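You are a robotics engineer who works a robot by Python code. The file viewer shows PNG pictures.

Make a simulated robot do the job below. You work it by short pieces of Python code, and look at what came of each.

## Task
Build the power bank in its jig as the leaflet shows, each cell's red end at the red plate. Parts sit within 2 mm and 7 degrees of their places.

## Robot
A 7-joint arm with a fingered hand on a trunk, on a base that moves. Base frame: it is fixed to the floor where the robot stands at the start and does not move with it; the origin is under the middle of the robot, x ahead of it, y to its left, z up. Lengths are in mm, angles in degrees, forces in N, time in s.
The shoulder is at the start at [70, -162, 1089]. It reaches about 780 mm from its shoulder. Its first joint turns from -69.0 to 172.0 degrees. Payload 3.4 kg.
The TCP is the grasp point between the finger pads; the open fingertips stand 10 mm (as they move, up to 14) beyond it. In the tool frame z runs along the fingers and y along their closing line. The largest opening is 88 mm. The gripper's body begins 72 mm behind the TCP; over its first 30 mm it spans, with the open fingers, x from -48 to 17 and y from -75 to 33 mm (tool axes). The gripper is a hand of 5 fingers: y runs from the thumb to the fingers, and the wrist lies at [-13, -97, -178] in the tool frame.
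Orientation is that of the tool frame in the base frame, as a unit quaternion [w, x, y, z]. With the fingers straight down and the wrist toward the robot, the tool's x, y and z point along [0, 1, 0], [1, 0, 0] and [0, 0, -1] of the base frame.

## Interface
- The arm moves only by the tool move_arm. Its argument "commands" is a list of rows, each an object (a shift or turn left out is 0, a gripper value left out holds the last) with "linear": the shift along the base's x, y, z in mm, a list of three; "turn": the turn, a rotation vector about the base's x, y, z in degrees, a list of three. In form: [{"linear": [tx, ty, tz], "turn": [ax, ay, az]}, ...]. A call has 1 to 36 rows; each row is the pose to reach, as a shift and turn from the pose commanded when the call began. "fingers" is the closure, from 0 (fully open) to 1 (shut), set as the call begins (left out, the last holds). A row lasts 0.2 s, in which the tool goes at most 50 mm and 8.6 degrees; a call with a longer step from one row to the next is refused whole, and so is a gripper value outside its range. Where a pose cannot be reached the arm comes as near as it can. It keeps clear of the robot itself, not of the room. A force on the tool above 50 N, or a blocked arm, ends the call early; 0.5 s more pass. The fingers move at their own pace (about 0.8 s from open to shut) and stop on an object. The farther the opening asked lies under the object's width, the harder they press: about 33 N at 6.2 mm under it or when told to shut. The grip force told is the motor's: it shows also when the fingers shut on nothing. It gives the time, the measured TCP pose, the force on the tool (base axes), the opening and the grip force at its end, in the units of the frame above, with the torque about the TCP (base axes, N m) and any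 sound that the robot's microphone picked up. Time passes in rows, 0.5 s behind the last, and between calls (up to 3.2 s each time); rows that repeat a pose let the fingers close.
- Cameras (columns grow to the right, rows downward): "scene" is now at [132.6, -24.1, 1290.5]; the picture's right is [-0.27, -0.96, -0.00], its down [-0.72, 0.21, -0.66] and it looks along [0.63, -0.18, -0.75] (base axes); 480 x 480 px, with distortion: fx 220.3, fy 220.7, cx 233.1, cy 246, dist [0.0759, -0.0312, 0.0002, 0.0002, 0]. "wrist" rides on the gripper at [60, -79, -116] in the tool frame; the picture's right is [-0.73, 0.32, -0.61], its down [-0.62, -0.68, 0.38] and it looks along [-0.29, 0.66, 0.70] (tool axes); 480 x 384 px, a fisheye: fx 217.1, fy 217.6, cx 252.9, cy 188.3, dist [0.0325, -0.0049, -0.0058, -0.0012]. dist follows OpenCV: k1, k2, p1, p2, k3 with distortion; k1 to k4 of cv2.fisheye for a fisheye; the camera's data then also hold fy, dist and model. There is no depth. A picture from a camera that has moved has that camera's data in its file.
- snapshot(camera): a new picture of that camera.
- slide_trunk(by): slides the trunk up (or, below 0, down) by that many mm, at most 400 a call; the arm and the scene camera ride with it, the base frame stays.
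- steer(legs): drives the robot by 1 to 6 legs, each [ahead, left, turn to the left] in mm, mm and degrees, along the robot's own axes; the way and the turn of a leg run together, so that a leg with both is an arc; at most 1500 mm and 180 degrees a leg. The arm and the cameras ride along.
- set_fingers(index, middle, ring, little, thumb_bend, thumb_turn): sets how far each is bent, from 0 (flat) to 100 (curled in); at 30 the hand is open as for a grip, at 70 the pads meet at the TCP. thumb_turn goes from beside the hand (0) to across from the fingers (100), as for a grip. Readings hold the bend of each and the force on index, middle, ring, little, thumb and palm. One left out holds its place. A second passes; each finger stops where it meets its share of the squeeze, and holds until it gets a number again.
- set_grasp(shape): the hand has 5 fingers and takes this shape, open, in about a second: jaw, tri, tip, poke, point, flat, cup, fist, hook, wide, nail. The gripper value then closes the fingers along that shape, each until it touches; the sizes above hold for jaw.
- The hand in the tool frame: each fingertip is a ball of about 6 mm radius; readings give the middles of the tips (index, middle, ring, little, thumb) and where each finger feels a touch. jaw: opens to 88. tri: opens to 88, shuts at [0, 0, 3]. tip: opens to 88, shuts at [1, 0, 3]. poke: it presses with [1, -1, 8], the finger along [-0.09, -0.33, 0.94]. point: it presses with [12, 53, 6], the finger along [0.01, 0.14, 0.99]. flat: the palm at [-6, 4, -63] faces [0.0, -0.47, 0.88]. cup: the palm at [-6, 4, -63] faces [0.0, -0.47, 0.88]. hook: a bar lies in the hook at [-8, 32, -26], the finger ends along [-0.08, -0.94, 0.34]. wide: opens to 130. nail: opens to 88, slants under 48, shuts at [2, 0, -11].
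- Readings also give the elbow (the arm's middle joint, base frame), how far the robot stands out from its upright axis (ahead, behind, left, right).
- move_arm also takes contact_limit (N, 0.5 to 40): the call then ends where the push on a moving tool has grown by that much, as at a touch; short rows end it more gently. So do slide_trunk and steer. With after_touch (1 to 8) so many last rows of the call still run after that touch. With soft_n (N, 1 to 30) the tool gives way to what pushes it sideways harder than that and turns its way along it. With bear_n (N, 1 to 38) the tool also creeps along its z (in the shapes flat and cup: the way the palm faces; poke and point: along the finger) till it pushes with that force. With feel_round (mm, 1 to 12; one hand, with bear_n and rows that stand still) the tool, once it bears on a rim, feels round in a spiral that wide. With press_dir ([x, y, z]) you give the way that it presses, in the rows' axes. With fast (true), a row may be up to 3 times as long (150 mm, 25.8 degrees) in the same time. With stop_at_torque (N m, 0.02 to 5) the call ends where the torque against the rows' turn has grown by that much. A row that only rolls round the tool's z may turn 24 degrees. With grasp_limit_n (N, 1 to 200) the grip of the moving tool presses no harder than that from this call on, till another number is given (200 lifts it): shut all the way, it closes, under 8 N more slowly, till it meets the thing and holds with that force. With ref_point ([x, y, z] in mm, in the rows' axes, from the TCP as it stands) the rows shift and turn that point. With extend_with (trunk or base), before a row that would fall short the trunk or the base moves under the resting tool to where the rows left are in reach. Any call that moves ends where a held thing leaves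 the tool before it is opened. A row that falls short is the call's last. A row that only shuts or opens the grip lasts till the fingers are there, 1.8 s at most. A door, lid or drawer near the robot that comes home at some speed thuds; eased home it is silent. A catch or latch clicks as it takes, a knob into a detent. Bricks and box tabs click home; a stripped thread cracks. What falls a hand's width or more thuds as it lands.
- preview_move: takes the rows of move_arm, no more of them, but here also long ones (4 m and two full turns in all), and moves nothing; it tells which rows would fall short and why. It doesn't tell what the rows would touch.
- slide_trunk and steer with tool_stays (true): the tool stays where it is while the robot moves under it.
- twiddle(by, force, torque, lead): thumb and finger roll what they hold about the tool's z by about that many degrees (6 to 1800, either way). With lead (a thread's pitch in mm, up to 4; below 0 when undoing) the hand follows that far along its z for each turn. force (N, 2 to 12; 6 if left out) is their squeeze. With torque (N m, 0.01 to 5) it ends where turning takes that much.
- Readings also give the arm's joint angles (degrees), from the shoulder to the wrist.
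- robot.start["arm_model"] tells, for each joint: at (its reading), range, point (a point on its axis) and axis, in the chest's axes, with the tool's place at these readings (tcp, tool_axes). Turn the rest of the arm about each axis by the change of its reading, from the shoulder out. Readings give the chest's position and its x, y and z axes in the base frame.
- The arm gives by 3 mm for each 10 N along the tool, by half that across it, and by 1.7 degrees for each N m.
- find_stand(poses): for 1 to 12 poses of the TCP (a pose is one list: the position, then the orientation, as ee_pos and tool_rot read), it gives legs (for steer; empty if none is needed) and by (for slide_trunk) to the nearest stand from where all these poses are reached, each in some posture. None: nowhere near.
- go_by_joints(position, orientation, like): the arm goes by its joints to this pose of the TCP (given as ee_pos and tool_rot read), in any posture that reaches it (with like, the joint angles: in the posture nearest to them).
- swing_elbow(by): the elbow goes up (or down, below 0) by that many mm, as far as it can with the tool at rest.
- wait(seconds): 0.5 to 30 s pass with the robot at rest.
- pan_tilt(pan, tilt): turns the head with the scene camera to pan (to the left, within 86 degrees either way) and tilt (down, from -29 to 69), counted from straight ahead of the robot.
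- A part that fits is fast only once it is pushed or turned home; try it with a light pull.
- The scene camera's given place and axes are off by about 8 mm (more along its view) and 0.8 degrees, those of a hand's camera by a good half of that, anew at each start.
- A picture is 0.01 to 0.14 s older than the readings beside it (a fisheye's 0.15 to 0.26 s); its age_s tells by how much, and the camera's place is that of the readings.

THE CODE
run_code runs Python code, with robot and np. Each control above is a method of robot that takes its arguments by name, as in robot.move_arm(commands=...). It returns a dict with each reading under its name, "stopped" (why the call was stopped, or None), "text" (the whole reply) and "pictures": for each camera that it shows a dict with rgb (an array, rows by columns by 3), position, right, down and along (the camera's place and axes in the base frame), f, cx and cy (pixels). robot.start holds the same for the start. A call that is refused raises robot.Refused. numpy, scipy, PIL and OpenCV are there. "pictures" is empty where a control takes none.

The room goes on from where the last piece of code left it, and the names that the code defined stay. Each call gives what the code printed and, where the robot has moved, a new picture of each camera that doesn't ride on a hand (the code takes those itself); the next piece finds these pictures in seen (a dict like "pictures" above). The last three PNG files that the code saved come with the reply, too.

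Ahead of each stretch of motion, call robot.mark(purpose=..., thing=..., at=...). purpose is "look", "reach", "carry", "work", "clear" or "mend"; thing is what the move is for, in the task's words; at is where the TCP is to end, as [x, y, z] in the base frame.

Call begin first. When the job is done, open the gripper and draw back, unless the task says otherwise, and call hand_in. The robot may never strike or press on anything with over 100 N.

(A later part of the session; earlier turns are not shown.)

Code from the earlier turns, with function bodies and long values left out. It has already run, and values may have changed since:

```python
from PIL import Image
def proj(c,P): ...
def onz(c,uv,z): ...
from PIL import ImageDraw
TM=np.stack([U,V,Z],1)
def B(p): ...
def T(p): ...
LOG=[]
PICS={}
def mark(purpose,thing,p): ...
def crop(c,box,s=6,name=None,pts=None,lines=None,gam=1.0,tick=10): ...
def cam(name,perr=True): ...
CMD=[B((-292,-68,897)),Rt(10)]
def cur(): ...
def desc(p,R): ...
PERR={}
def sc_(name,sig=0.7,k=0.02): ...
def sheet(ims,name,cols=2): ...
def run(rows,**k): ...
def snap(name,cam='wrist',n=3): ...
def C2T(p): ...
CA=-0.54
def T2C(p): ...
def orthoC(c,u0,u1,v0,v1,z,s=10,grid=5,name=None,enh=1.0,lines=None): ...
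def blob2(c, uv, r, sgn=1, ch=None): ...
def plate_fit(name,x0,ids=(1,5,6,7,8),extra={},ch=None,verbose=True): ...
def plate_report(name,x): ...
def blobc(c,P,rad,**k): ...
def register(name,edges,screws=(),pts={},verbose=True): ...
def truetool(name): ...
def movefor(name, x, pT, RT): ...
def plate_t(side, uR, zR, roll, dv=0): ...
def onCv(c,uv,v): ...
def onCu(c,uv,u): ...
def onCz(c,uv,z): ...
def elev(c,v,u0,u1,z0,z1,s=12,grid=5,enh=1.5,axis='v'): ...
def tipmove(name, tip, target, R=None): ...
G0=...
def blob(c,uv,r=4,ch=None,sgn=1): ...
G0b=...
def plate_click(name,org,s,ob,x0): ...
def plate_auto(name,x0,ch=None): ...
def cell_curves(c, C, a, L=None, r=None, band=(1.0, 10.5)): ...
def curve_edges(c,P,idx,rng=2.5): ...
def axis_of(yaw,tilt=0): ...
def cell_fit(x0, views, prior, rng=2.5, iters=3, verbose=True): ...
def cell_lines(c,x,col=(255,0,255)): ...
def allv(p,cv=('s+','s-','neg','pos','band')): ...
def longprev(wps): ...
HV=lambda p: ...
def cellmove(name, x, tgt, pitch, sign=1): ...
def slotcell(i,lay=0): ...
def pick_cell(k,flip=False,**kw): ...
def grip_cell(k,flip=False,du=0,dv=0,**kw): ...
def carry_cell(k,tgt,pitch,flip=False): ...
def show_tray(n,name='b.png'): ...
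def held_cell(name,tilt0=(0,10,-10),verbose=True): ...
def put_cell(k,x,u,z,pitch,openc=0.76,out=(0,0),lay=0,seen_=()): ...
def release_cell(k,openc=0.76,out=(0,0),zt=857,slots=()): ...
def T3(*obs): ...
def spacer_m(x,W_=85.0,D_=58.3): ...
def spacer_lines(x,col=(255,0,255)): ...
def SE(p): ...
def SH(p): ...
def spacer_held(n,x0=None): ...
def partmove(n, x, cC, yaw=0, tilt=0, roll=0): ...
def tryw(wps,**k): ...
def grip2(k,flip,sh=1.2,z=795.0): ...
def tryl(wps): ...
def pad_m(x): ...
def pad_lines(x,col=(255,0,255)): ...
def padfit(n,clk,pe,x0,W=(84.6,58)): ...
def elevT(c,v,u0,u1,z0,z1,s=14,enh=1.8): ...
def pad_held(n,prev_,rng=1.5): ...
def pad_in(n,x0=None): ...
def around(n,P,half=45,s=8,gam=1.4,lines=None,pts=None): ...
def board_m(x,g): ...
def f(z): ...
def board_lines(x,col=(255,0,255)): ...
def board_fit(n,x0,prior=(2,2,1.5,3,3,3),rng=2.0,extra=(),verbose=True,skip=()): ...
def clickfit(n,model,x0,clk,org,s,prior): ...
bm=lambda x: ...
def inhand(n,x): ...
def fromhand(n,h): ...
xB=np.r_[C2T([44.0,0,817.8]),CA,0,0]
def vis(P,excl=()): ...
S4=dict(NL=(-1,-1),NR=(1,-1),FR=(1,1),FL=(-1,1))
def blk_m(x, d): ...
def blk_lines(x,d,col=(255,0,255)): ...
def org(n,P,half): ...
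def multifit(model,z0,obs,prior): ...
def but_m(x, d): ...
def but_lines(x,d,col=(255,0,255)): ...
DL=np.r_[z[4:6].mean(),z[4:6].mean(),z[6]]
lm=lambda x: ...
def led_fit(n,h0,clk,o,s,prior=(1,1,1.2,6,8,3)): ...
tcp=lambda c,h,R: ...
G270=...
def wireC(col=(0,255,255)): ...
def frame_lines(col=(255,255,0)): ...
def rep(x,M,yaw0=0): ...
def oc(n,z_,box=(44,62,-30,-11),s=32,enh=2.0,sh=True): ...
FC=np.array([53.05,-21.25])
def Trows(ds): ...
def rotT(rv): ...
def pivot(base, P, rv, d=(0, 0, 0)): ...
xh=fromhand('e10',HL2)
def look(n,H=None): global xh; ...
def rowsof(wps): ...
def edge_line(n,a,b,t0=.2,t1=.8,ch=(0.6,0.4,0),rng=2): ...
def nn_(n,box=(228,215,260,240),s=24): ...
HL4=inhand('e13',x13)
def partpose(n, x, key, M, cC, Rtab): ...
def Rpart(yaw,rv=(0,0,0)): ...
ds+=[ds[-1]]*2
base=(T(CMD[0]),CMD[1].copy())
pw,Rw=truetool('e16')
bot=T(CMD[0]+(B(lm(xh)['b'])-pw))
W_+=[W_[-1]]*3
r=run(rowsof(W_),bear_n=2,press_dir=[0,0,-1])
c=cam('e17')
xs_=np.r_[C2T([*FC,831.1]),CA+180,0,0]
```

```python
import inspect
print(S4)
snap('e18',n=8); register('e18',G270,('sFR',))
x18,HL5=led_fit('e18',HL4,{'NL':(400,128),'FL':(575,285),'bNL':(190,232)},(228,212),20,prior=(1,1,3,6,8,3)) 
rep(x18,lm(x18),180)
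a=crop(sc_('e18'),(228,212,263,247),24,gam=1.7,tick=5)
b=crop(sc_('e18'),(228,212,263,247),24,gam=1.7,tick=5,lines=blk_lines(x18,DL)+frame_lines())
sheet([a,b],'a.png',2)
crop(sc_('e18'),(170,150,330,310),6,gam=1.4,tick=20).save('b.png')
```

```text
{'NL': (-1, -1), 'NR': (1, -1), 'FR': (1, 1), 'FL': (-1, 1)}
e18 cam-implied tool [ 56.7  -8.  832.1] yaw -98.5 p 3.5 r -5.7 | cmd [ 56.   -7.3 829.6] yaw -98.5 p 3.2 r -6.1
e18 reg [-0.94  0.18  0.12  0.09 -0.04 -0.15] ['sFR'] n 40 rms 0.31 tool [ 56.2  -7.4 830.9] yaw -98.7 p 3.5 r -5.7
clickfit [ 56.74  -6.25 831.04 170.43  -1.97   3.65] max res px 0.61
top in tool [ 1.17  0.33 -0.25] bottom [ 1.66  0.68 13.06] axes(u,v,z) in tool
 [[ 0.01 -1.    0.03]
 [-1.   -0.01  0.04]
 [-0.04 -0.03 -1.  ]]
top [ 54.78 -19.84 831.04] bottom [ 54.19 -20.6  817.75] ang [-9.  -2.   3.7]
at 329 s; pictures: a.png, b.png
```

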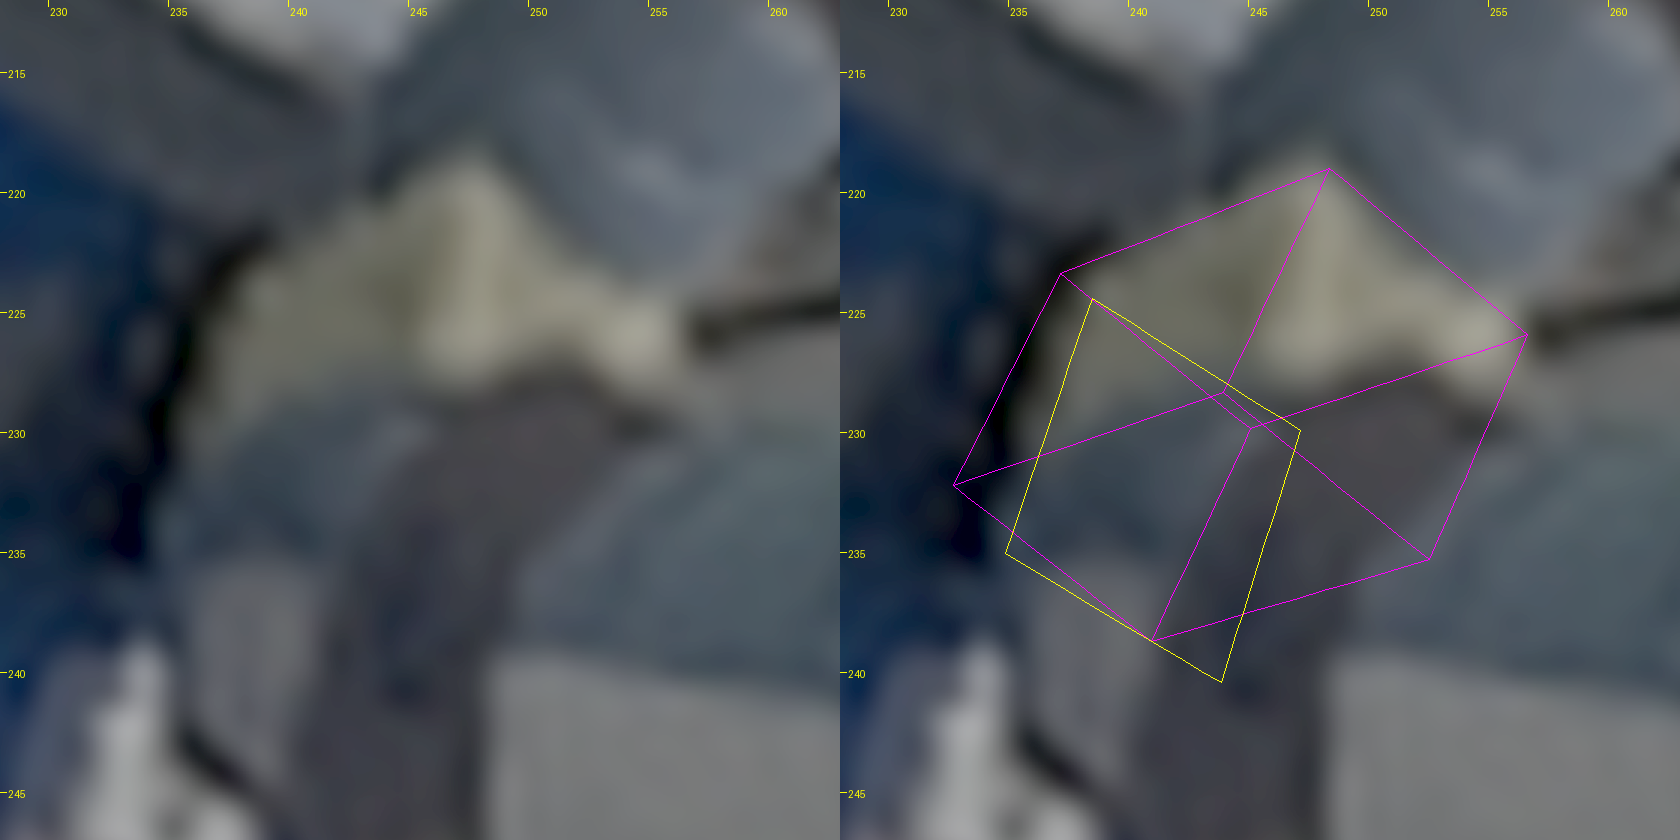

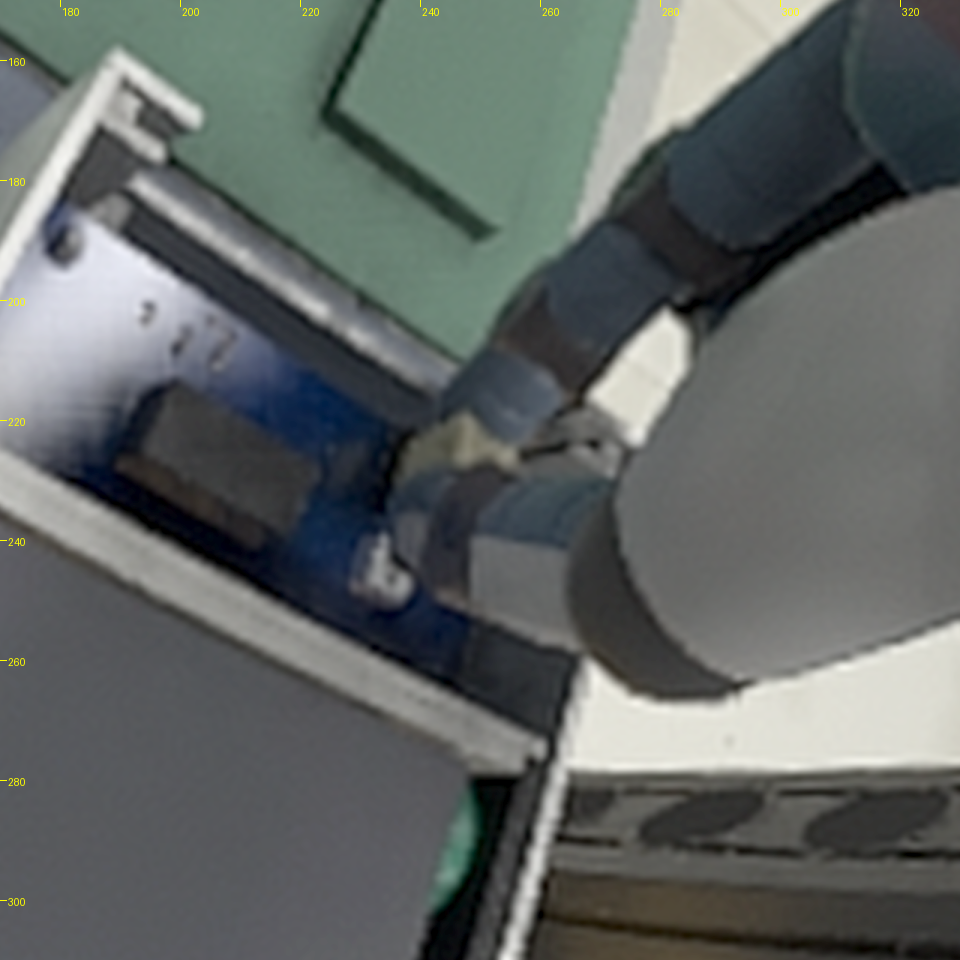

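```python
ks=[k for k in PICS if k.startswith('e')]; print(ks)
for k in ks:
    try: print(k,desc(*truetool(k)), k in PERR)
    except Exception as e: print(k,e)
sel=[k for k in ks if k in PERR][-15:]
ims=[]
for k in sel:
    im=crop(sc_(k),(222,208,264,250),9,gam=1.7,tick=10,lines=frame_lines()); ImageDraw.Draw(im).text((60,30),k,fill=(255,0,0)); ims.append(im)
sheet(ims,'a.png',5)
```

```text
['e1', 'e2', 'e3', 'e4', 'e5', 'e6', 'e7', 'e8', 'e9', 'e10', 'e11', 'e12', 'e13', 'e14', 'e15', 'e16', 'e17', 'e18']
e1 [-215.9  206.4  816.2] yaw 105.0 p 5.2 r 0.4 False
e2 [-215.3  205.4  797.6] yaw 105.1 p 5.1 r 0.4 False
e3 [-216.6  205.9  797.4] yaw 105.0 p 5.2 r 0.5 False
e4 [-216.4  202.9  829.2] yaw 105.1 p 5.2 r 0.4 False
e5 [ 56.1  -8.  849.9] yaw -90.6 p 0.2 r 0.4 True
e6 [ 55.7  -8.  836. ] yaw -90.6 p -0.4 r 0.0 True
e7 [ 55.2  -7.8 833.8] yaw -90.6 p -0.8 r 0.3 True
e8 [ 54.7  -8.8 833.3] yaw -90.6 p -0.8 r 0.2 True
e9 [ 55.2  -8.8 833.5] yaw -90.6 p -0.8 r 0.2 True
e10 [ 56.   -7.  833.5] yaw -90.5 p 6.1 r -6.8 True
e11 [ 55.6  -8.6 834. ] yaw -90.5 p 6.0 r -6.7 True
e12 [ 54.4  -8.6 832.7] yaw -91.0 p 1.3 r -6.6 True
e13 [ 54.4  -6.8 834.9] yaw -91.0 p 1.3 r -6.6 True
e14 [ 56.4  -5.7 835.8] yaw -92.7 p 13.5 r -16.3 True
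e15 [ 56.   -8.5 833.8] yaw -92.7 p 13.4 r -16.2 True
e16 [ 58.2  -5.6 833.2] yaw -92.7 p 13.5 r -16.2 True
e17 [ 56.2  -7.4 830.9] yaw -98.7 p 3.5 r -5.7 True
e18 [ 56.2  -7.4 830.9] yaw -98.7 p 3.5 r -5.7 True
at 329 s; pictures: a.png
```

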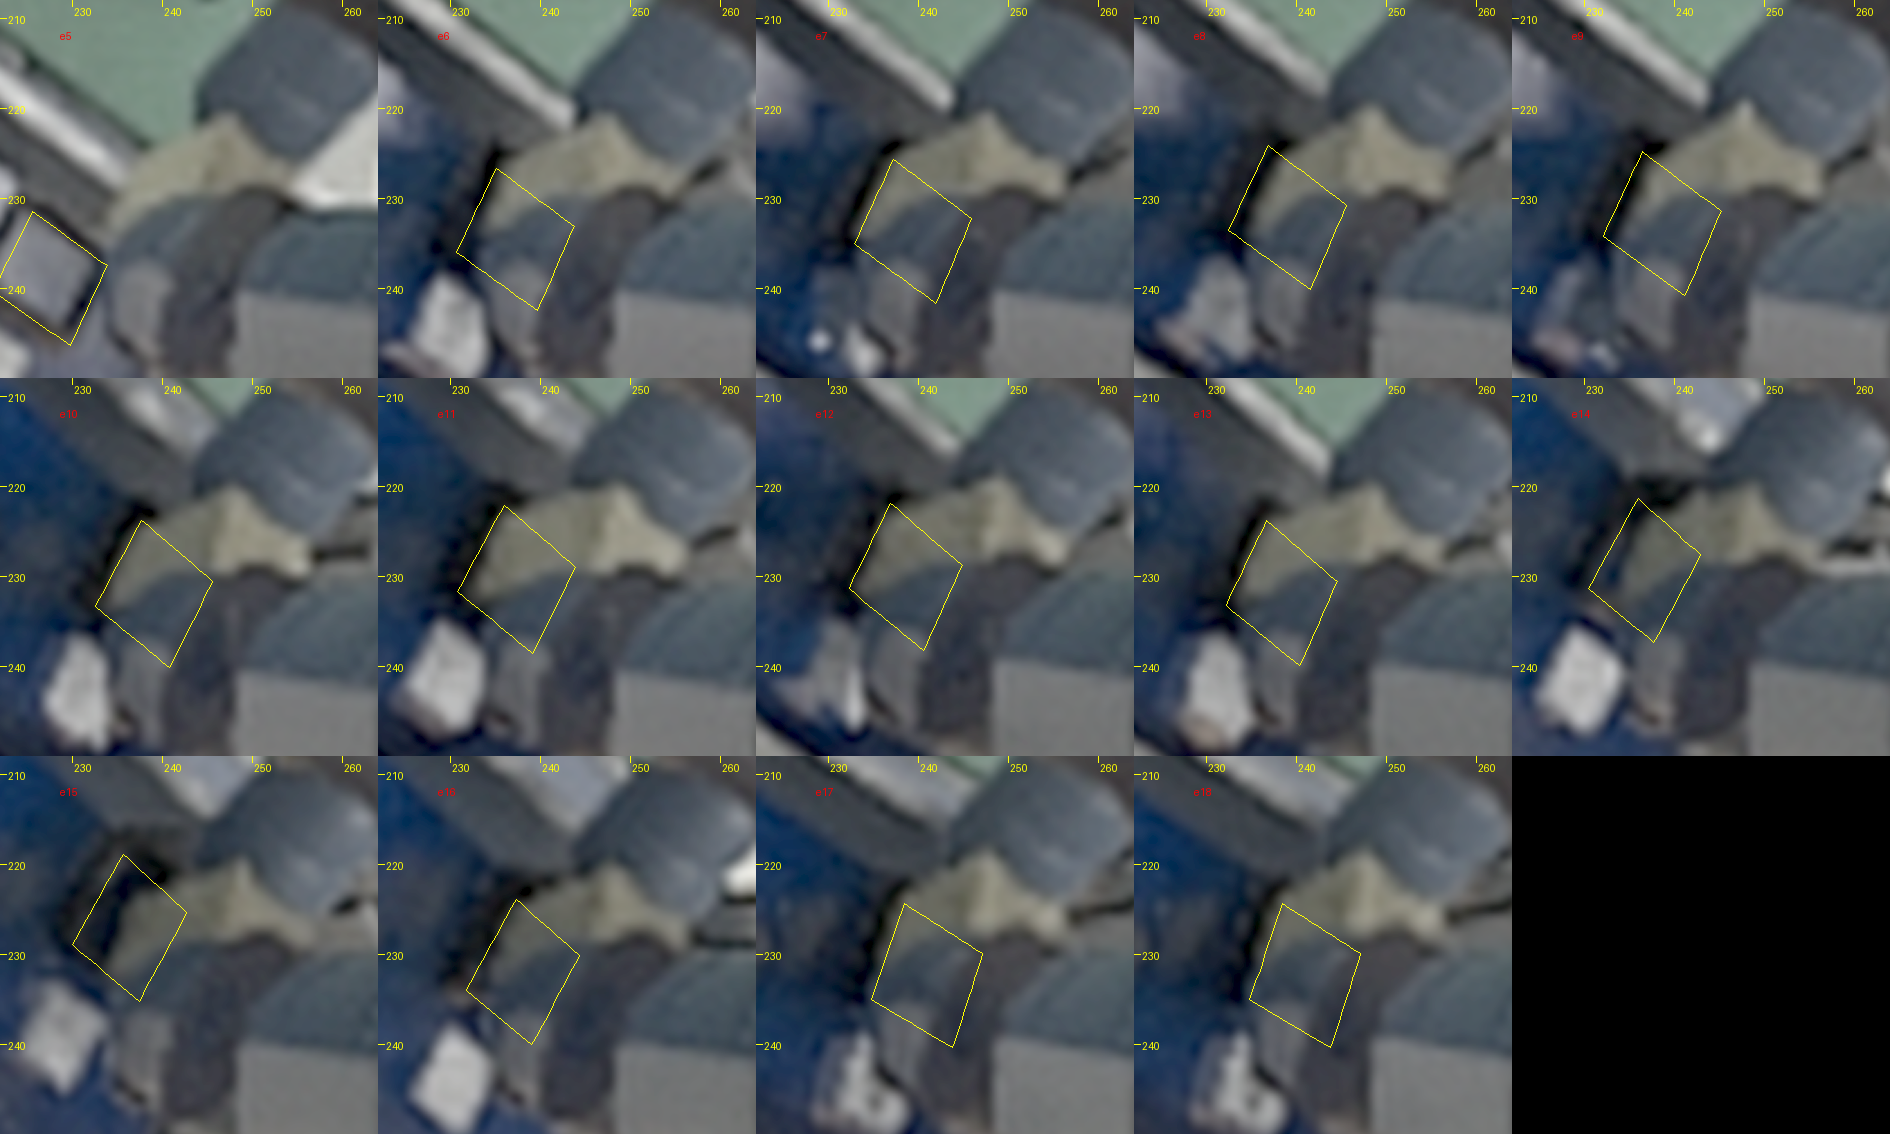

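```python
r=robot.wait(seconds=0.5); print(r['text'])
from scipy.ndimage import map_coordinates
import matplotlib
```

```text
time: 329.1
ee_pos: [440.3, -156.0, 831.8]
tool_rot: [-0.044, 0.958, -0.279, -0.04]
wrist_force: [0.4, -0.6, 2.3]
mean force: [0.01, -0.45, 2.1]
ft_torque: [0.0, 0.02, 0.07]
finger_gap: 5.0
gripper_force: 8.4
shape: tip
bend: [68.0, 100.0, 100.0, 100.0, 68.0, 100.0]
finger forces: [8.6, 0.0, 0.1, 0.0, 9.9, 0.1]
fingertips: [[0.9, 8.5, 2.6], [-7.0, -1.7, -49.9], [-20.7, -2.8, -55.2], [-31.2, -4.6, -59.2], [1.2, -8.1, 1.7]]
touch: [[0.6, 5.4, 2.6], -, -, -, [1.1, -4.1, 2.8]]
joint angles: [50.9, 57.2, -124.1, 105.7, -120.1, 67.0, 24.3]
elbow: [507.1, -241.3, 1225.6]
trunk travel left (down, up): [-844.0, 96.0]
robot x, y, heading: [191.9, 90.5, 16.6]
stands out: [300.0, 261.0, 261.0, 485.0]
chest position: [192.8, 89.8, 1357.6]
chest axes: [[0.9583, 0.2857, 0.0], [-0.2857, 0.9583, 0.002], [0.0006, -0.0019, 1.0]]
head pan, tilt: [-15.9, 48.8]
Traceback (most recent call last):
  File "code193", line 3, in <module>
    import matplotlib
ModuleNotFoundError: No module named 'matplotlib'
at 329 s; pictures: scene
```

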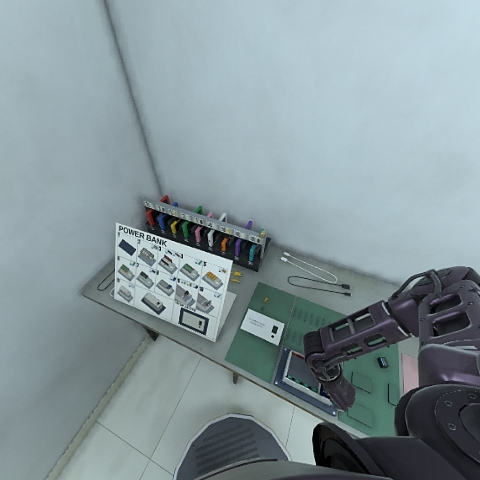

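```python
for t in LOG[-22:]:
    d={l.split(':')[0]:l.split(':',1)[1] for l in t.split('\n') if ':' in l}
    ft=eval(d['fingertips']); print(d['time'],T(np.array(eval(d['ee_pos']))).round(1),(np.array(eval(d['wrist_force']))@TM).round(1),d['finger forces'],ft[0],ft[4],d.get('touch'))
from scipy.ndimage import map_coordinates
def lin(a): return (a/255.)**2.2
def prof(n,u0,u1,z=820,vs=np.arange(-21,-11.9,0.5)):
    c=cam(n); raw=lin(PICS[n]['raw']); out=[]
    for v in vs:
        P=np.array([C2T([u,v,z]) for u in np.linspace(u0,u1,7)]); uv=proj(c,B(P))
        out.append([map_coordinates(raw[...,k],[uv[:,1],uv[:,0]],order=3).mean() for k in range(3)])
    return np.array(out)
print('v   ',' '.join('%5.1f'%v for v in np.arange(-21,-11.9,0.5)))
for n in ['e5','e6','e7','e9','e10','e11','e12','e13','e16','e17','e18']:
    p=prof(n,53,56)*1000
    print(n,'R',' '.join('%5.0f'%v for v in p[:,0])); print(n,'B',' '.join('%5.0f'%v for v in p[:,2]))
```

```text
273.4 [ 42.7  18.3 863. ] [-0.1 -0.6 -0.1]  [0.0, 0.1, 0.0, 0.0, 0.0, 0.0] [0.1, 16.7, 3.9] [-0.4, -17.2, 2.9] None
 276.7 [-215.1  206.5  816.4] [ 0.5 -1.2  0.7]  [0.1, 0.0, 0.1, 0.0, 0.0, 0.0] [0.9, 12.6, 4.2] [0.3, -12.5, 2.8] None
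 278.6 [-214.6  205.8  797.2] [-0.9 -0.5  0.4]  [0.1, 0.1, 0.1, 0.0, 0.0, 0.1] [0.9, 12.6, 4.2] [0.3, -12.5, 2.8] None
 279.4 [-216.1  206.5  798.1] [-0.6 -0.3 -0.2]  [0.1, 0.0, 0.0, 0.1, 0.0, 0.0] [0.9, 12.6, 4.2] [0.3, -12.5, 2.8] None
 280.7 [-216.2  206.4  798. ] [-0.1  0.8  0.1]  [4.4, 0.1, 0.1, 0.0, 4.3, 0.1] [0.5, 8.0, 3.7] [-0.2, -8.7, 1.8]  [[1.6, 4.8, 3.0], -, -, -, [0.0, -4.9, 3.0]]
 282.0 [-216.2  203.1  829.5] [1.  0.8 0.4]  [4.6, 0.0, 0.0, 0.0, 4.6, 0.0] [1.1, 7.1, 3.5] [0.7, -9.0, 1.4]  [[0.7, 4.6, 2.4], -, -, -, [1.6, -4.6, 2.7]]
 283.1 [-216.2  204.2  870.1] [0.3 0.3 0. ]  [4.6, 0.0, 0.1, 0.1, 4.6, 0.1] [1.1, 7.1, 3.5] [0.7, -9.0, 1.4]  [[1.7, 4.0, 2.8], -, -, -, [0.9, -4.3, 2.3]]
 288.3 [ 55.   -7.2 848.1] [ 0.3 -0.3 -0.5]  [4.6, 0.0, 0.0, 0.0, 4.6, 0.1] [1.1, 7.1, 3.5] [0.7, -9.0, 1.4]  [[1.0, 4.0, 3.8], -, -, -, [1.4, -4.1, 3.6]]
 289.7 [ 55.9  -7.1 835.2] [ 0.4 -0.2 -0.2]  [4.7, 0.1, 0.0, 0.0, 4.6, 0.0] [1.1, 7.1, 3.5] [0.7, -9.0, 1.4]  [[1.3, 4.2, 3.7], -, -, -, [1.1, -3.9, 3.3]]
 291.1 [ 54.   -8.3 834.4] [0.1 0.  1.4]  [4.8, 0.1, 0.0, 0.0, 4.8, 0.0] [1.1, 7.1, 3.5] [0.7, -9.0, 1.4]  [[1.4, 3.3, 2.3], -, -, -, [1.2, -4.1, 2.9]]
 292.9 [ 54.   -9.7 832.1] [-0.   0.5  1.5]  [5.0, 0.0, 0.1, 0.0, 5.0, 0.1] [1.4, 6.6, 2.7] [-0.1, -8.3, 2.4]  [[0.9, 4.3, 3.5], -, -, -, [0.8, -4.1, 2.1]]
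 294.4 [ 54.4  -9.7 831.8] [-0.3 -0.6  2.4]  [4.7, 0.0, 0.0, 0.0, 4.8, 0.0] [1.4, 6.6, 2.7] [1.5, -8.0, 1.8]  [[1.7, 4.0, 3.2], -, -, -, [1.0, -3.8, 2.2]]
 296.3 [ 55.8  -6.  835.7] [-0.2 -0.2 -0.2]  [4.5, 0.0, 0.0, 0.1, 4.6, 0.1] [1.4, 6.6, 2.7] [0.9, -9.2, 1.6]  [[1.2, 4.9, 3.6], -, -, -, [1.2, -3.5, 2.1]]
 297.6 [ 56.4  -7.2 833.8] [0.6 0.5 2. ]  [4.6, 0.1, 0.1, 0.1, 4.7, 0.0] [1.4, 6.6, 2.7] [0.9, -9.2, 1.6]  [[1.2, 4.0, 3.1], -, -, -, [1.7, -4.1, 1.8]]
 299.4 [ 56.9  -9.1 834.3] [0.9 1.8 3. ]  [4.7, 0.0, 0.0, 0.0, 4.6, 0.0] [1.4, 6.6, 2.7] [0.9, -9.2, 1.6]  [[0.9, 4.0, 3.2], -, -, -, [0.4, -3.4, 2.5]]
 302.6 [ 54.4  -8.7 832.3] [1.5 2.  6. ]  [9.8, 0.0, 0.0, 0.0, 9.9, 0.0] [0.9, 7.2, 3.4] [1.2, -8.1, 1.7]  [[0.6, 3.8, 2.7], -, -, -, [0.7, -4.3, 2.2]]
 303.6 [ 53.7  -8.  833.8] [0.2 1.2 2.5]  [9.1, 0.0, 0.0, 0.0, 9.1, 0.0] [0.9, 7.2, 3.4] [1.2, -8.1, 1.7]  [[1.2, 4.1, 3.0], -, -, -, [1.6, -4.5, 2.7]]
 319.9 [ 54.2  -6.  835.5] [ 0.2  0.8 -0.2]  [8.6, 0.0, 0.0, 0.1, 8.6, 0.0] [0.9, 7.2, 3.4] [1.2, -8.1, 1.7]  [[0.7, 4.1, 2.6], -, -, -, [1.1, -4.4, 1.6]]
 321.9 [ 56.4  -5.  834.8] [-0.3  0.4  0.2]  [8.6, 0.1, 0.1, 0.0, 8.6, 0.0] [0.9, 7.2, 3.4] [1.2, -8.1, 1.7]  [[1.3, 4.2, 2.7], -, -, -, [0.5, -4.0, 1.6]]
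 323.3 [ 56.8  -8.1 833.9] [0.7 0.2 1.1]  [8.6, 0.1, 0.0, 0.1, 8.8, 0.1] [0.9, 7.2, 3.4] [1.2, -8.1, 1.7]  [[0.8, 4.4, 2.8], -, -, -, [0.6, -3.6, 2.1]]
 325.4 [ 58.1  -5.  833.7] [ 0.2 -1.5  1.3]  [8.3, 0.1, 0.0, 0.0, 8.8, 0.0] [0.9, 7.2, 3.4] [1.2, -8.1, 1.7]  [[1.5, 3.4, 3.1], -, -, -, [1.0, -4.2, 2.8]]
 328.6 [ 56.8  -7.6 831.7] [0.3 0.7 2. ]  [8.3, 0.0, 0.0, 0.0, 9.7, 0.0] [0.9, 8.5, 2.6] [1.2, -8.1, 1.7]  [[0.0, 5.1, 3.3], -, -, -, [2.4, -3.9, 2.6]]
v    -21.0 -20.5 -20.0 -19.5 -19.0 -18.5 -18.0 -17.5 -17.0 -16.5 -16.0 -15.5 -15.0 -14.5 -14.0 -13.5 -13.0 -12.5 -12.0
e5 R    64    67    69    71    74    78    82    84    76    53    26    11    18    56   121   184   216   224   235
e5 B    85    88    91    92    96    99   103   103    92    65    33    16    26    72   148   224   263   273   287
e6 R    18    29    42    52    50    34    15     3     0     0     0     1     2     2     1     0     0     0     1
e6 B    28    35    44    49    44    30    13     3     0     0     1     3     5     7     7     7     9    11    13
e7 R    12    16    23    33    44    52    48    34    16     5     1     0     1     1     0     0     0     0     1
e7 B    22    24    27    33    39    42    38    27    13     4     1     1     2     3     4     5     7     9    11
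e9 R    22    34    47    50    37    17     5     1     0     0     0     0     1     1     1     0     0     0     0
e9 B    29    38    46    45    31    14     4     1     0     0     1     1     2     4     6     8     9    11    12
e10 R    21    27    34    38    40    39    31    19     8     2     0     0     0     0     0     0     0     0     0
e10 B    25    28    30    32    32    30    24    15     6     2     0     1     1     2     4     5     6     8     9
e11 R    52    51    49    47    44    37    24    11     3     0     0     0     0     0     0     0     0     0     0
e11 B    38    35    33    32    31    27    18     8     2     0     0     0     1     2     3     4     5     6     8
e12 R    30    33    35    36    35    31    22    11     4     1     0     0     0     1     1     0     0     0     0
e12 B    26    26    26    26    26    23    17     9     3     1     1     1     2     3     4     4     5     6     7
e13 R    24    32    40    45    46    43    34    21     8     2     0     0     1     2     2     2     2     2     2
e13 B    27    31    35    36    35    32    26    16     7     2     0     1     2     4     7     8     9     9    10
e16 R    12    15    18    18    17    13     8     4     2     0     0     0     0     0     0     0     0     0     0
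e16 B    17    18    19    18    16    12     8     4     2     1     0     0     1     1     2     3     4     5     6
e17 R     8     8    10    12    16    20    22    21    14     6     2     0     0     0     0     0     0     0     0
e17 B    18    17    18    19    20    22    22    19    12     5     2     0     0     1     2     2     3     4     5
e18 R     8     9    10    13    16    20    23    21    14     7     2     0     0     0     0     0     0     0     0
e18 B    18    18    18    19    20    22    23    19    12     5     2     0     0     1     2     2     3     4     5
at 329 s; pictures: none, as the robot has not moved
```

```python
def gprof(n,P0,P1,dirv,ts,z=820):
    c=cam(n); raw=PICS[n]['raw']; out=[]
    for t in ts:
        P=np.array([C2T([*(np.array(P0)*(1-s)+np.array(P1)*s+np.array(dirv)*t),z]) for s in np.linspace(0,1,7)]); uv=proj(c,B(P))
        out.append(np.mean([map_coordinates(raw[...,k],[uv[:,1],uv[:,0]],order=3).mean() for k in range(3)]))
    return np.array(out)
ts=np.arange(-29,-11.9,0.5); print('v',' '.join('%5.1f'%t for t in ts)); print(' ',' '.join('%5.0f'%t for t in gprof('e5',(52,0),(55,0),(0,1),ts)))
ts=np.arange(45,61.1,0.5); print('u',' '.join('%5.1f'%t for t in ts)); print(' ',' '.join('%5.0f'%t for t in gprof('e5',(0,-22),(0,-19),(1,0),ts)))
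x_seat=np.r_[C2T([53.4,-20.5,831.1]),180+CA,0,0]
sheet([oc('e5',820,box=(42,64,-32,-10),s=28),oc('e18',820,box=(42,64,-32,-10),s=28),oc('e18',831.1,box=(42,64,-32,-10),s=28)],'a.png',3)
print([k for k in PICS if k[0] in 'bcd'])
```

```text
v -29.0 -28.5 -28.0 -27.5 -27.0 -26.5 -26.0 -25.5 -25.0 -24.5 -24.0 -23.5 -23.0 -22.5 -22.0 -21.5 -21.0 -20.5 -20.0 -19.5 -19.0 -18.5 -18.0 -17.5 -17.0 -16.5 -16.0 -15.5 -15.0 -14.5 -14.0 -13.5 -13.0 -12.5 -12.0
     56    55    53    53    52    48    38    26    20    26    42    58    69    73    75    76    78    80    81    83    85    87    89    90    87    74    53    37    41    64    92   112   121   123   127
u  45.0  45.5  46.0  46.5  47.0  47.5  48.0  48.5  49.0  49.5  50.0  50.5  51.0  51.5  52.0  52.5  53.0  53.5  54.0  54.5  55.0  55.5  56.0  56.5  57.0  57.5  58.0  58.5  59.0  59.5  60.0  60.5  61.0
    126   110    85    60    44    36    33    32    37    50    66    78    84    84    82    80    78    78    79    80    81    79    74    62    44    29    23    29    38    44    45    44    43
['c1', 'c2', 'c3', 'c4', 'c5', 'c6', 'c7', 'c8', 'dD', 'dA', 'dB', 'dG', 'dH', 'dF', 'dE', 'b1', 'b2', 'b3', 'b4', 'b5', 'b6', 'b7', 'b8', 'b9']
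at 329 s; pictures: a.png
```

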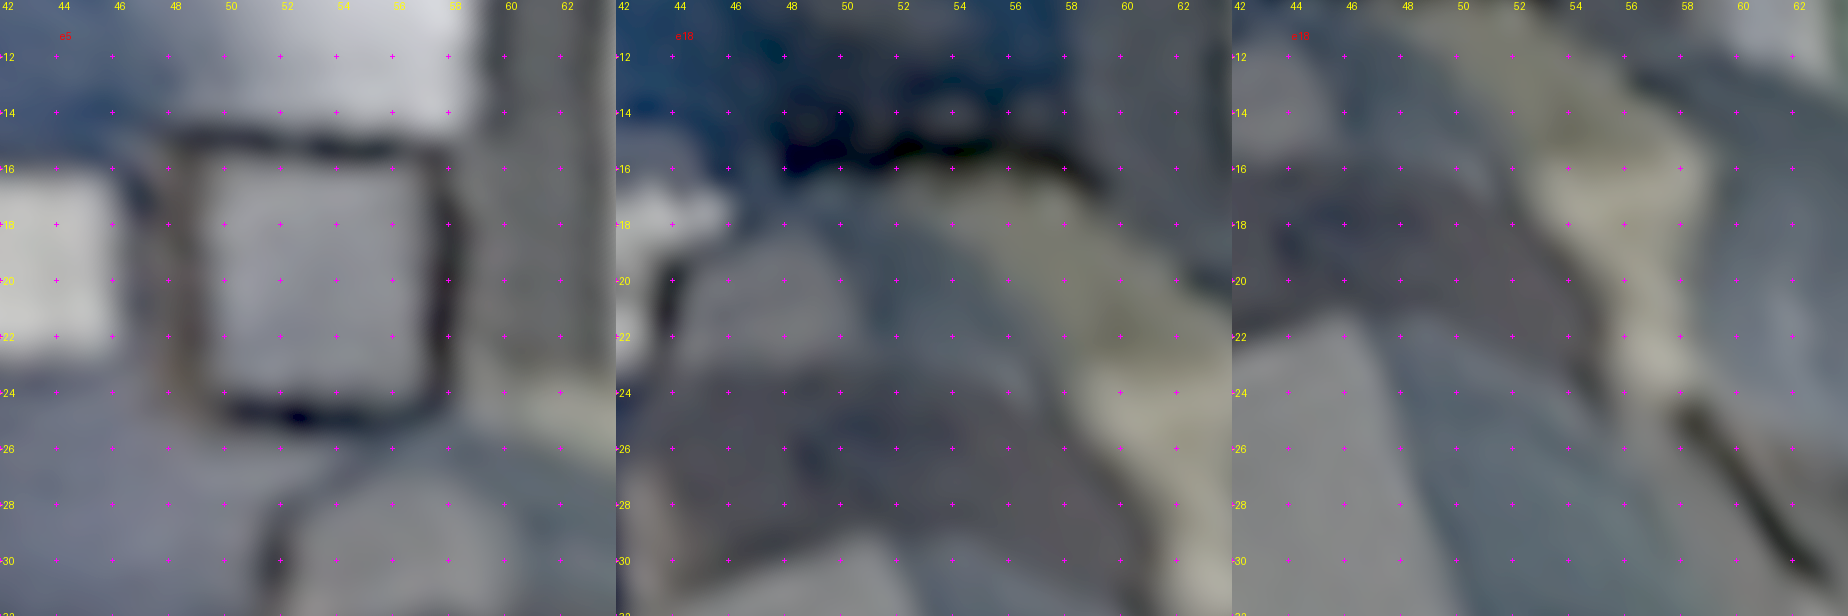

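```python
FC=np.array([53.8,-20.7])
p0,R0=cur(); P0=T(p0)
mark('clear','LED',P0+[0,0,24])
r=run(Trows([[0,0,0],[0,0,0.5],[0,0,1],[0,0,5],[0,0,14],[0,0,24],[0,0,24]]),fingers=0.84)
snap('f1',n=6); register('f1',G270,('sFR',))
x_seat=np.r_[C2T([*FC,831.1]),180+CA,0,0]
sheet([around('f1',C2T([*FC,824]),22,20,gam=1.5),around('f1',C2T([*FC,824]),22,20,gam=1.5,lines=blk_lines(x_seat,DL))],'a.png',2)
```

```text
t 332.4 [ 56.8  -6.2 854.2] yaw -98.5 p -10.0 r 6.2 F [-0.2  0.1  0. ] gap 14.0 gf 0.1 ff [0.0, 0.0, 0.0, 0.1, 0.0, 0.0] q [53, 60, -124, 111, -120, 70, 25]
f1 cam-implied tool [ 55.5  -8.3 854.7] yaw -98.6 p -9.9 r 6.2 | cmd [ 56.   -7.3 853.6] yaw -98.5 p -10.0 r 6.7
f1 reg [-0.01  0.47  0.38  0.07 -0.05 -0.07] ['sFR'] n 47 rms 0.17 tool [ 55.9  -7.7 854. ] yaw -98.7 p -10.0 r 6.2
at 332 s; pictures: scene, a.png
```

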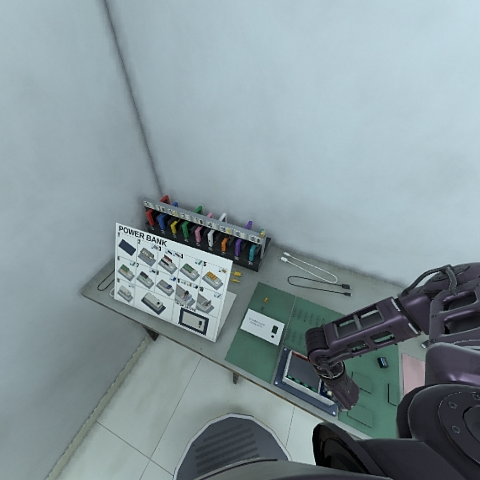

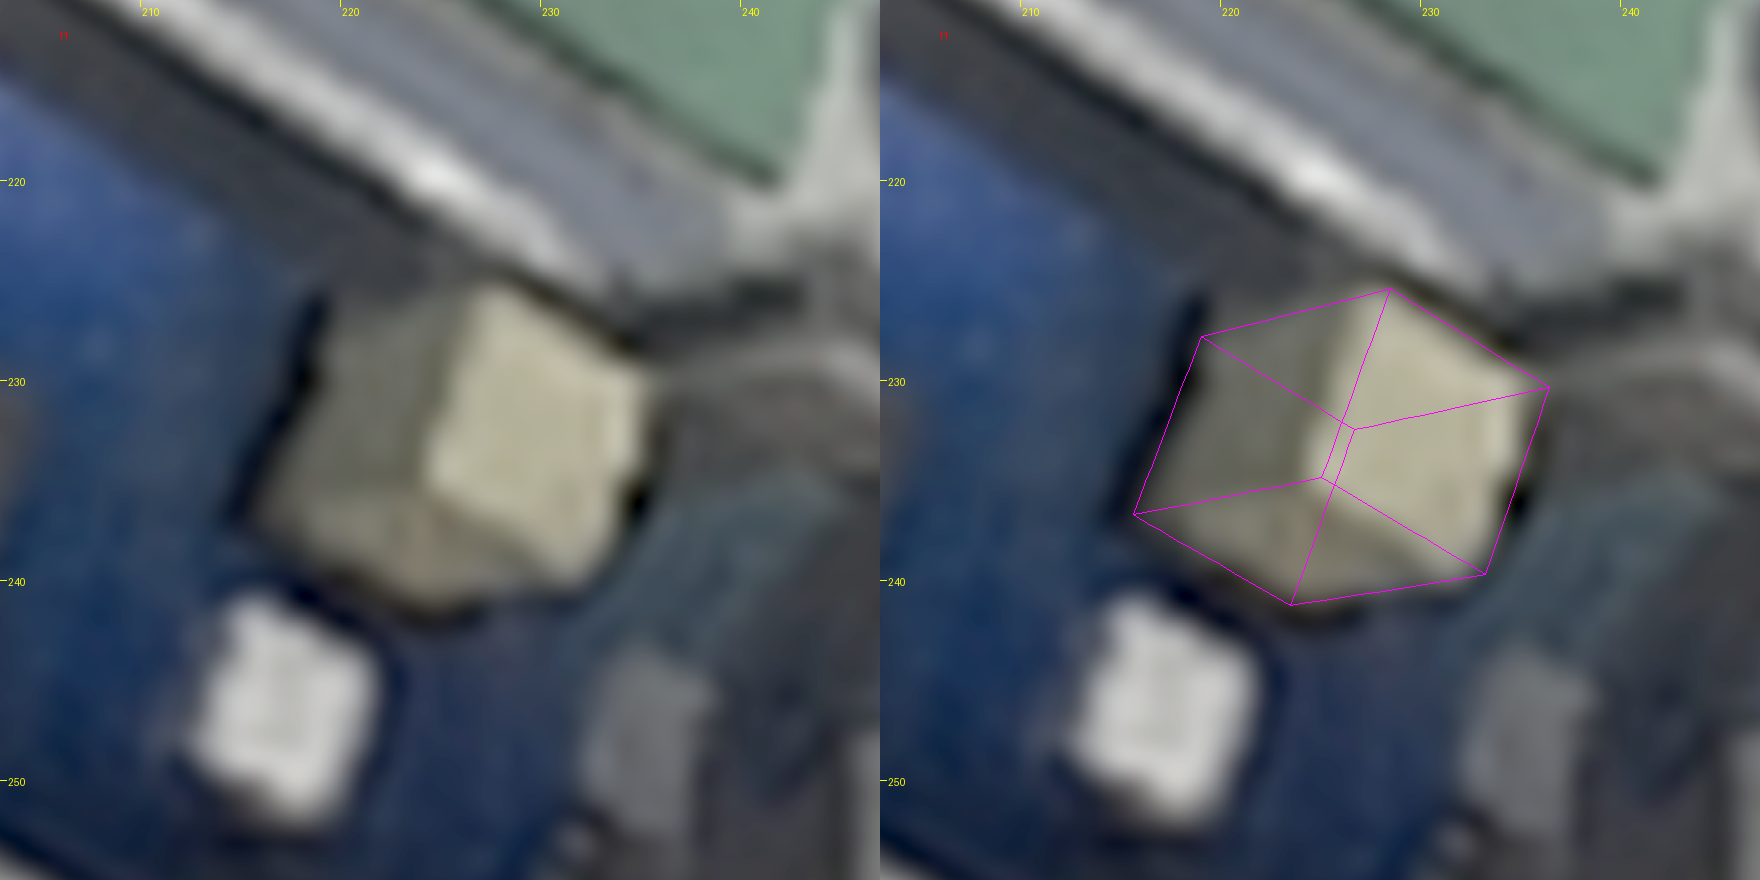

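```python
import types
R0=np.array([[0,1,0],[1,0,0],[0,0,-1.]])
print(desc(*cur()),desc(*truetool('f1')))
uv=proj(sc_('f1'),B(C2T([*FC,824])))[0]; o_=(int(uv[0]-22),int(uv[1]-22)); print(o_)
xl=clickfit('f1',lm,np.r_[C2T([*FC,831.1]),CA,0,0],{'FR':(490,283),'NR':(650,378),'NL':(580,588),'FL':(420,485)},o_,20,(0.3,0.3,3,5,1,1)); rep(xl,lm(xl))
ub_=np.array([-188,203.5,801.5])
ims=[around(n,ub_-[0,0,8],24,9,gam=1.2) for n in ['e1','e2','e3','e4']]
sheet(ims,'a.png',4)
import glob; print(sorted(glob.glob('*.png')))
for n in ['l1','l2']: Image.fromarray(PICS[n]['rgb']).resize((960,768),Image.LANCZOS).save(n+'_.png')
```

```text
[ 56.   -7.3 853.6] yaw -98.5 p 3.2 r -6.1 [ 55.9  -7.7 854. ] yaw -98.7 p 3.6 r -5.8
(203, 211)
clickfit [ 55.79  -7.01 829.81   0.03  -0.18   0.05] max res px 0.64
top [ 53.84 -20.61 829.81] bottom [ 53.88 -20.59 816.48] ang [ 0.6 -0.2  0. ]
['a.png', 'b.png', 'c.png', 'v1.png', 'v2.png']
at 332 s; pictures: a.png, l1_.png, l2_.png
```

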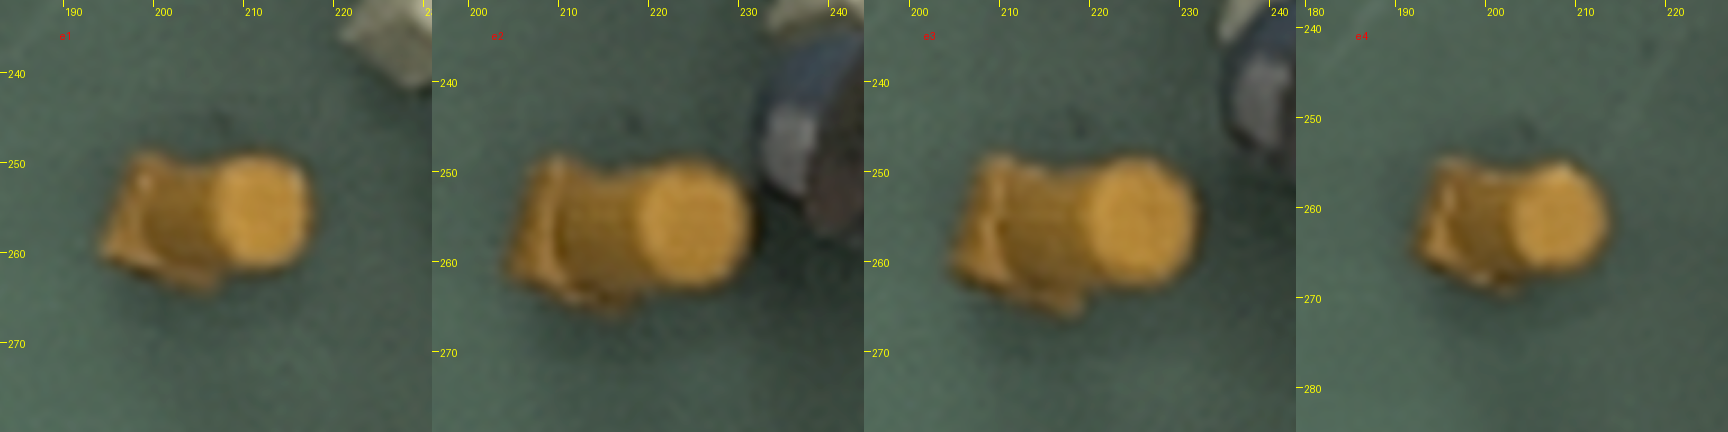

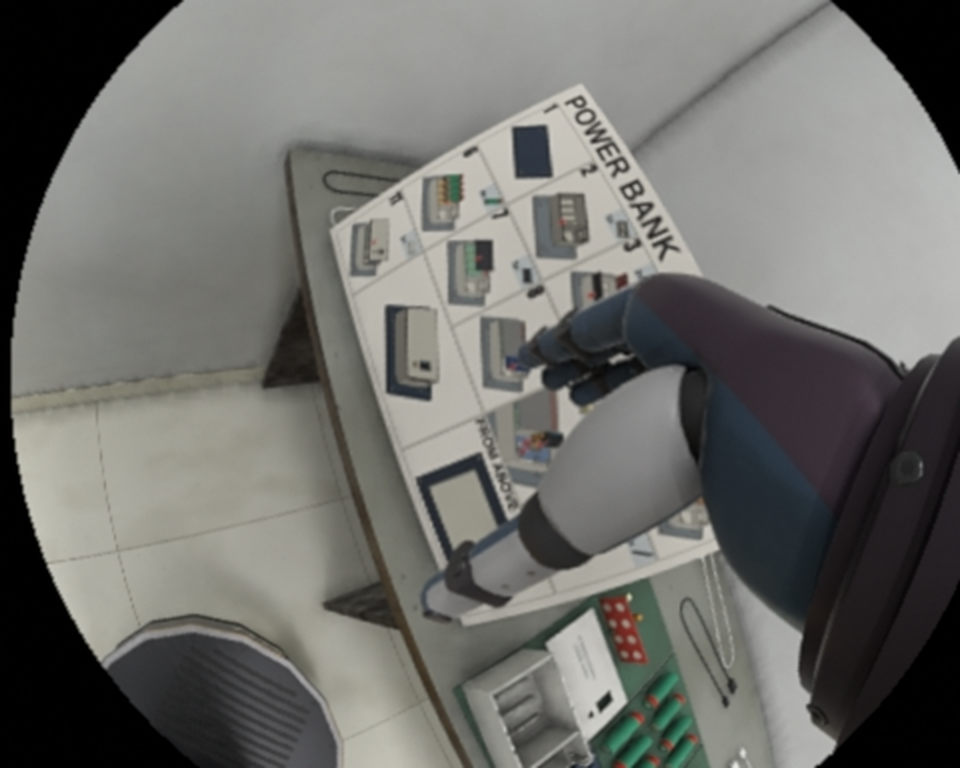

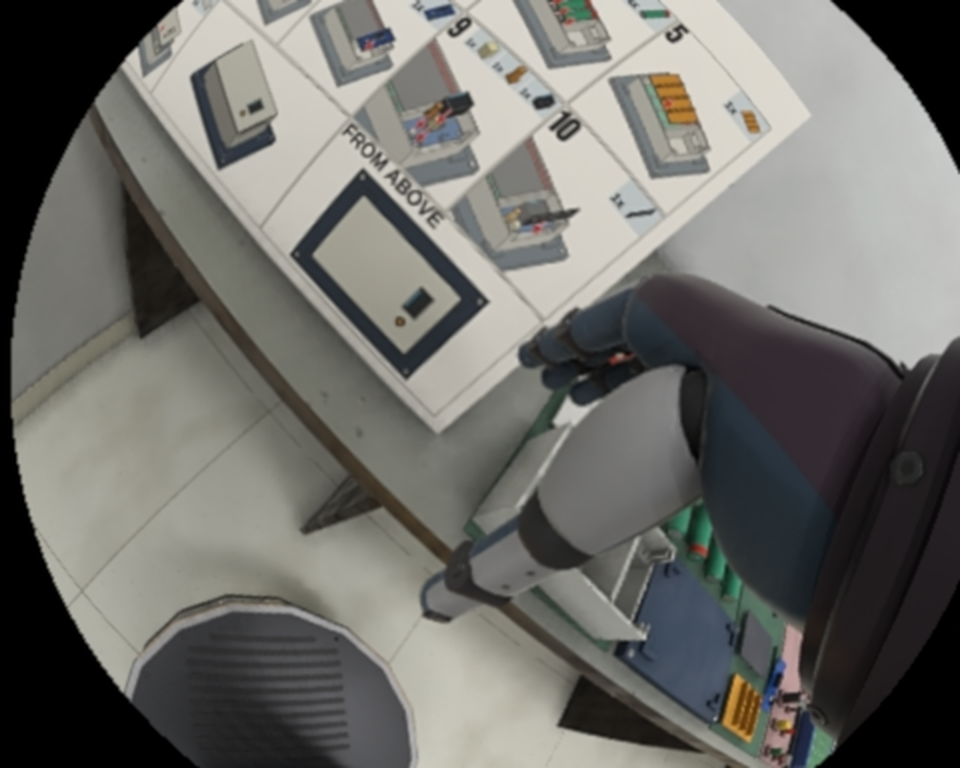

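```python
for k in ['b6','b7','b8','b9','e5','f1']: print(k,desc(*truetool(k)),k in PERR, PERR.get(k,np.zeros(1)).round(2))
print(G0,G0b)
sheet([oc(k,821.4,box=(32,60,-30,-8),s=22,enh=1.5) for k in ['b8','b9','e5','e6','e14','f1']],'a.png',3)
```

```text
b6 [ 43.3  20.5 846.6] yaw 179.1 p 0.2 r 8.5 True [-0.39  1.02  0.07  0.03  0.   -0.12]
b7 [ 44.   19.7 835.1] yaw 179.5 p -0.3 r 1.7 True [-0.09  0.19  0.37 -0.1   0.07 -0.47]
b8 [ 43.2  19.8 828.2] yaw 179.6 p -0.3 r 0.1 True [-0.4  -0.09 -0.25  0.01 -0.01 -0.08]
b9 [ 42.6  18.7 859. ] yaw 179.7 p -0.3 r 0.2 True [-2.51  2.25  2.36  0.04  0.   -0.07]
e5 [ 56.1  -8.  849.9] yaw -90.6 p 0.2 r 0.4 True [ 0.63 -1.34 -0.48  0.06 -0.09 -0.13]
f1 [ 55.9  -7.7 854. ] yaw -98.7 p 3.6 r -5.8 True [-0.01  0.47  0.38  0.07 -0.05 -0.07]
[('tNL', 'tFL'), ('tFL', 'tFR', {'n': 16}), ('tNL', 'tNR', {'n': 16}), ('tFR', 'tNR', {'t0': 0.02, 't1': 0.1, 'n': 3}), ('iFL', 'iFR')] [('bNL', 'bFL', {'t0': 0.25, 't1': 0.75}), ('tFL', 'tFR', {'t0': 0.8, 'n': 4}), ('tNL', 'tNR', {'n': 12, 't1': 0.6}), ('tFR', 'tNR', {'t0': 0.02, 't1': 0.1, 'n': 3}), ('iNL', 'iNR', {'t1': 0.6})]
at 332 s; pictures: a.png
```

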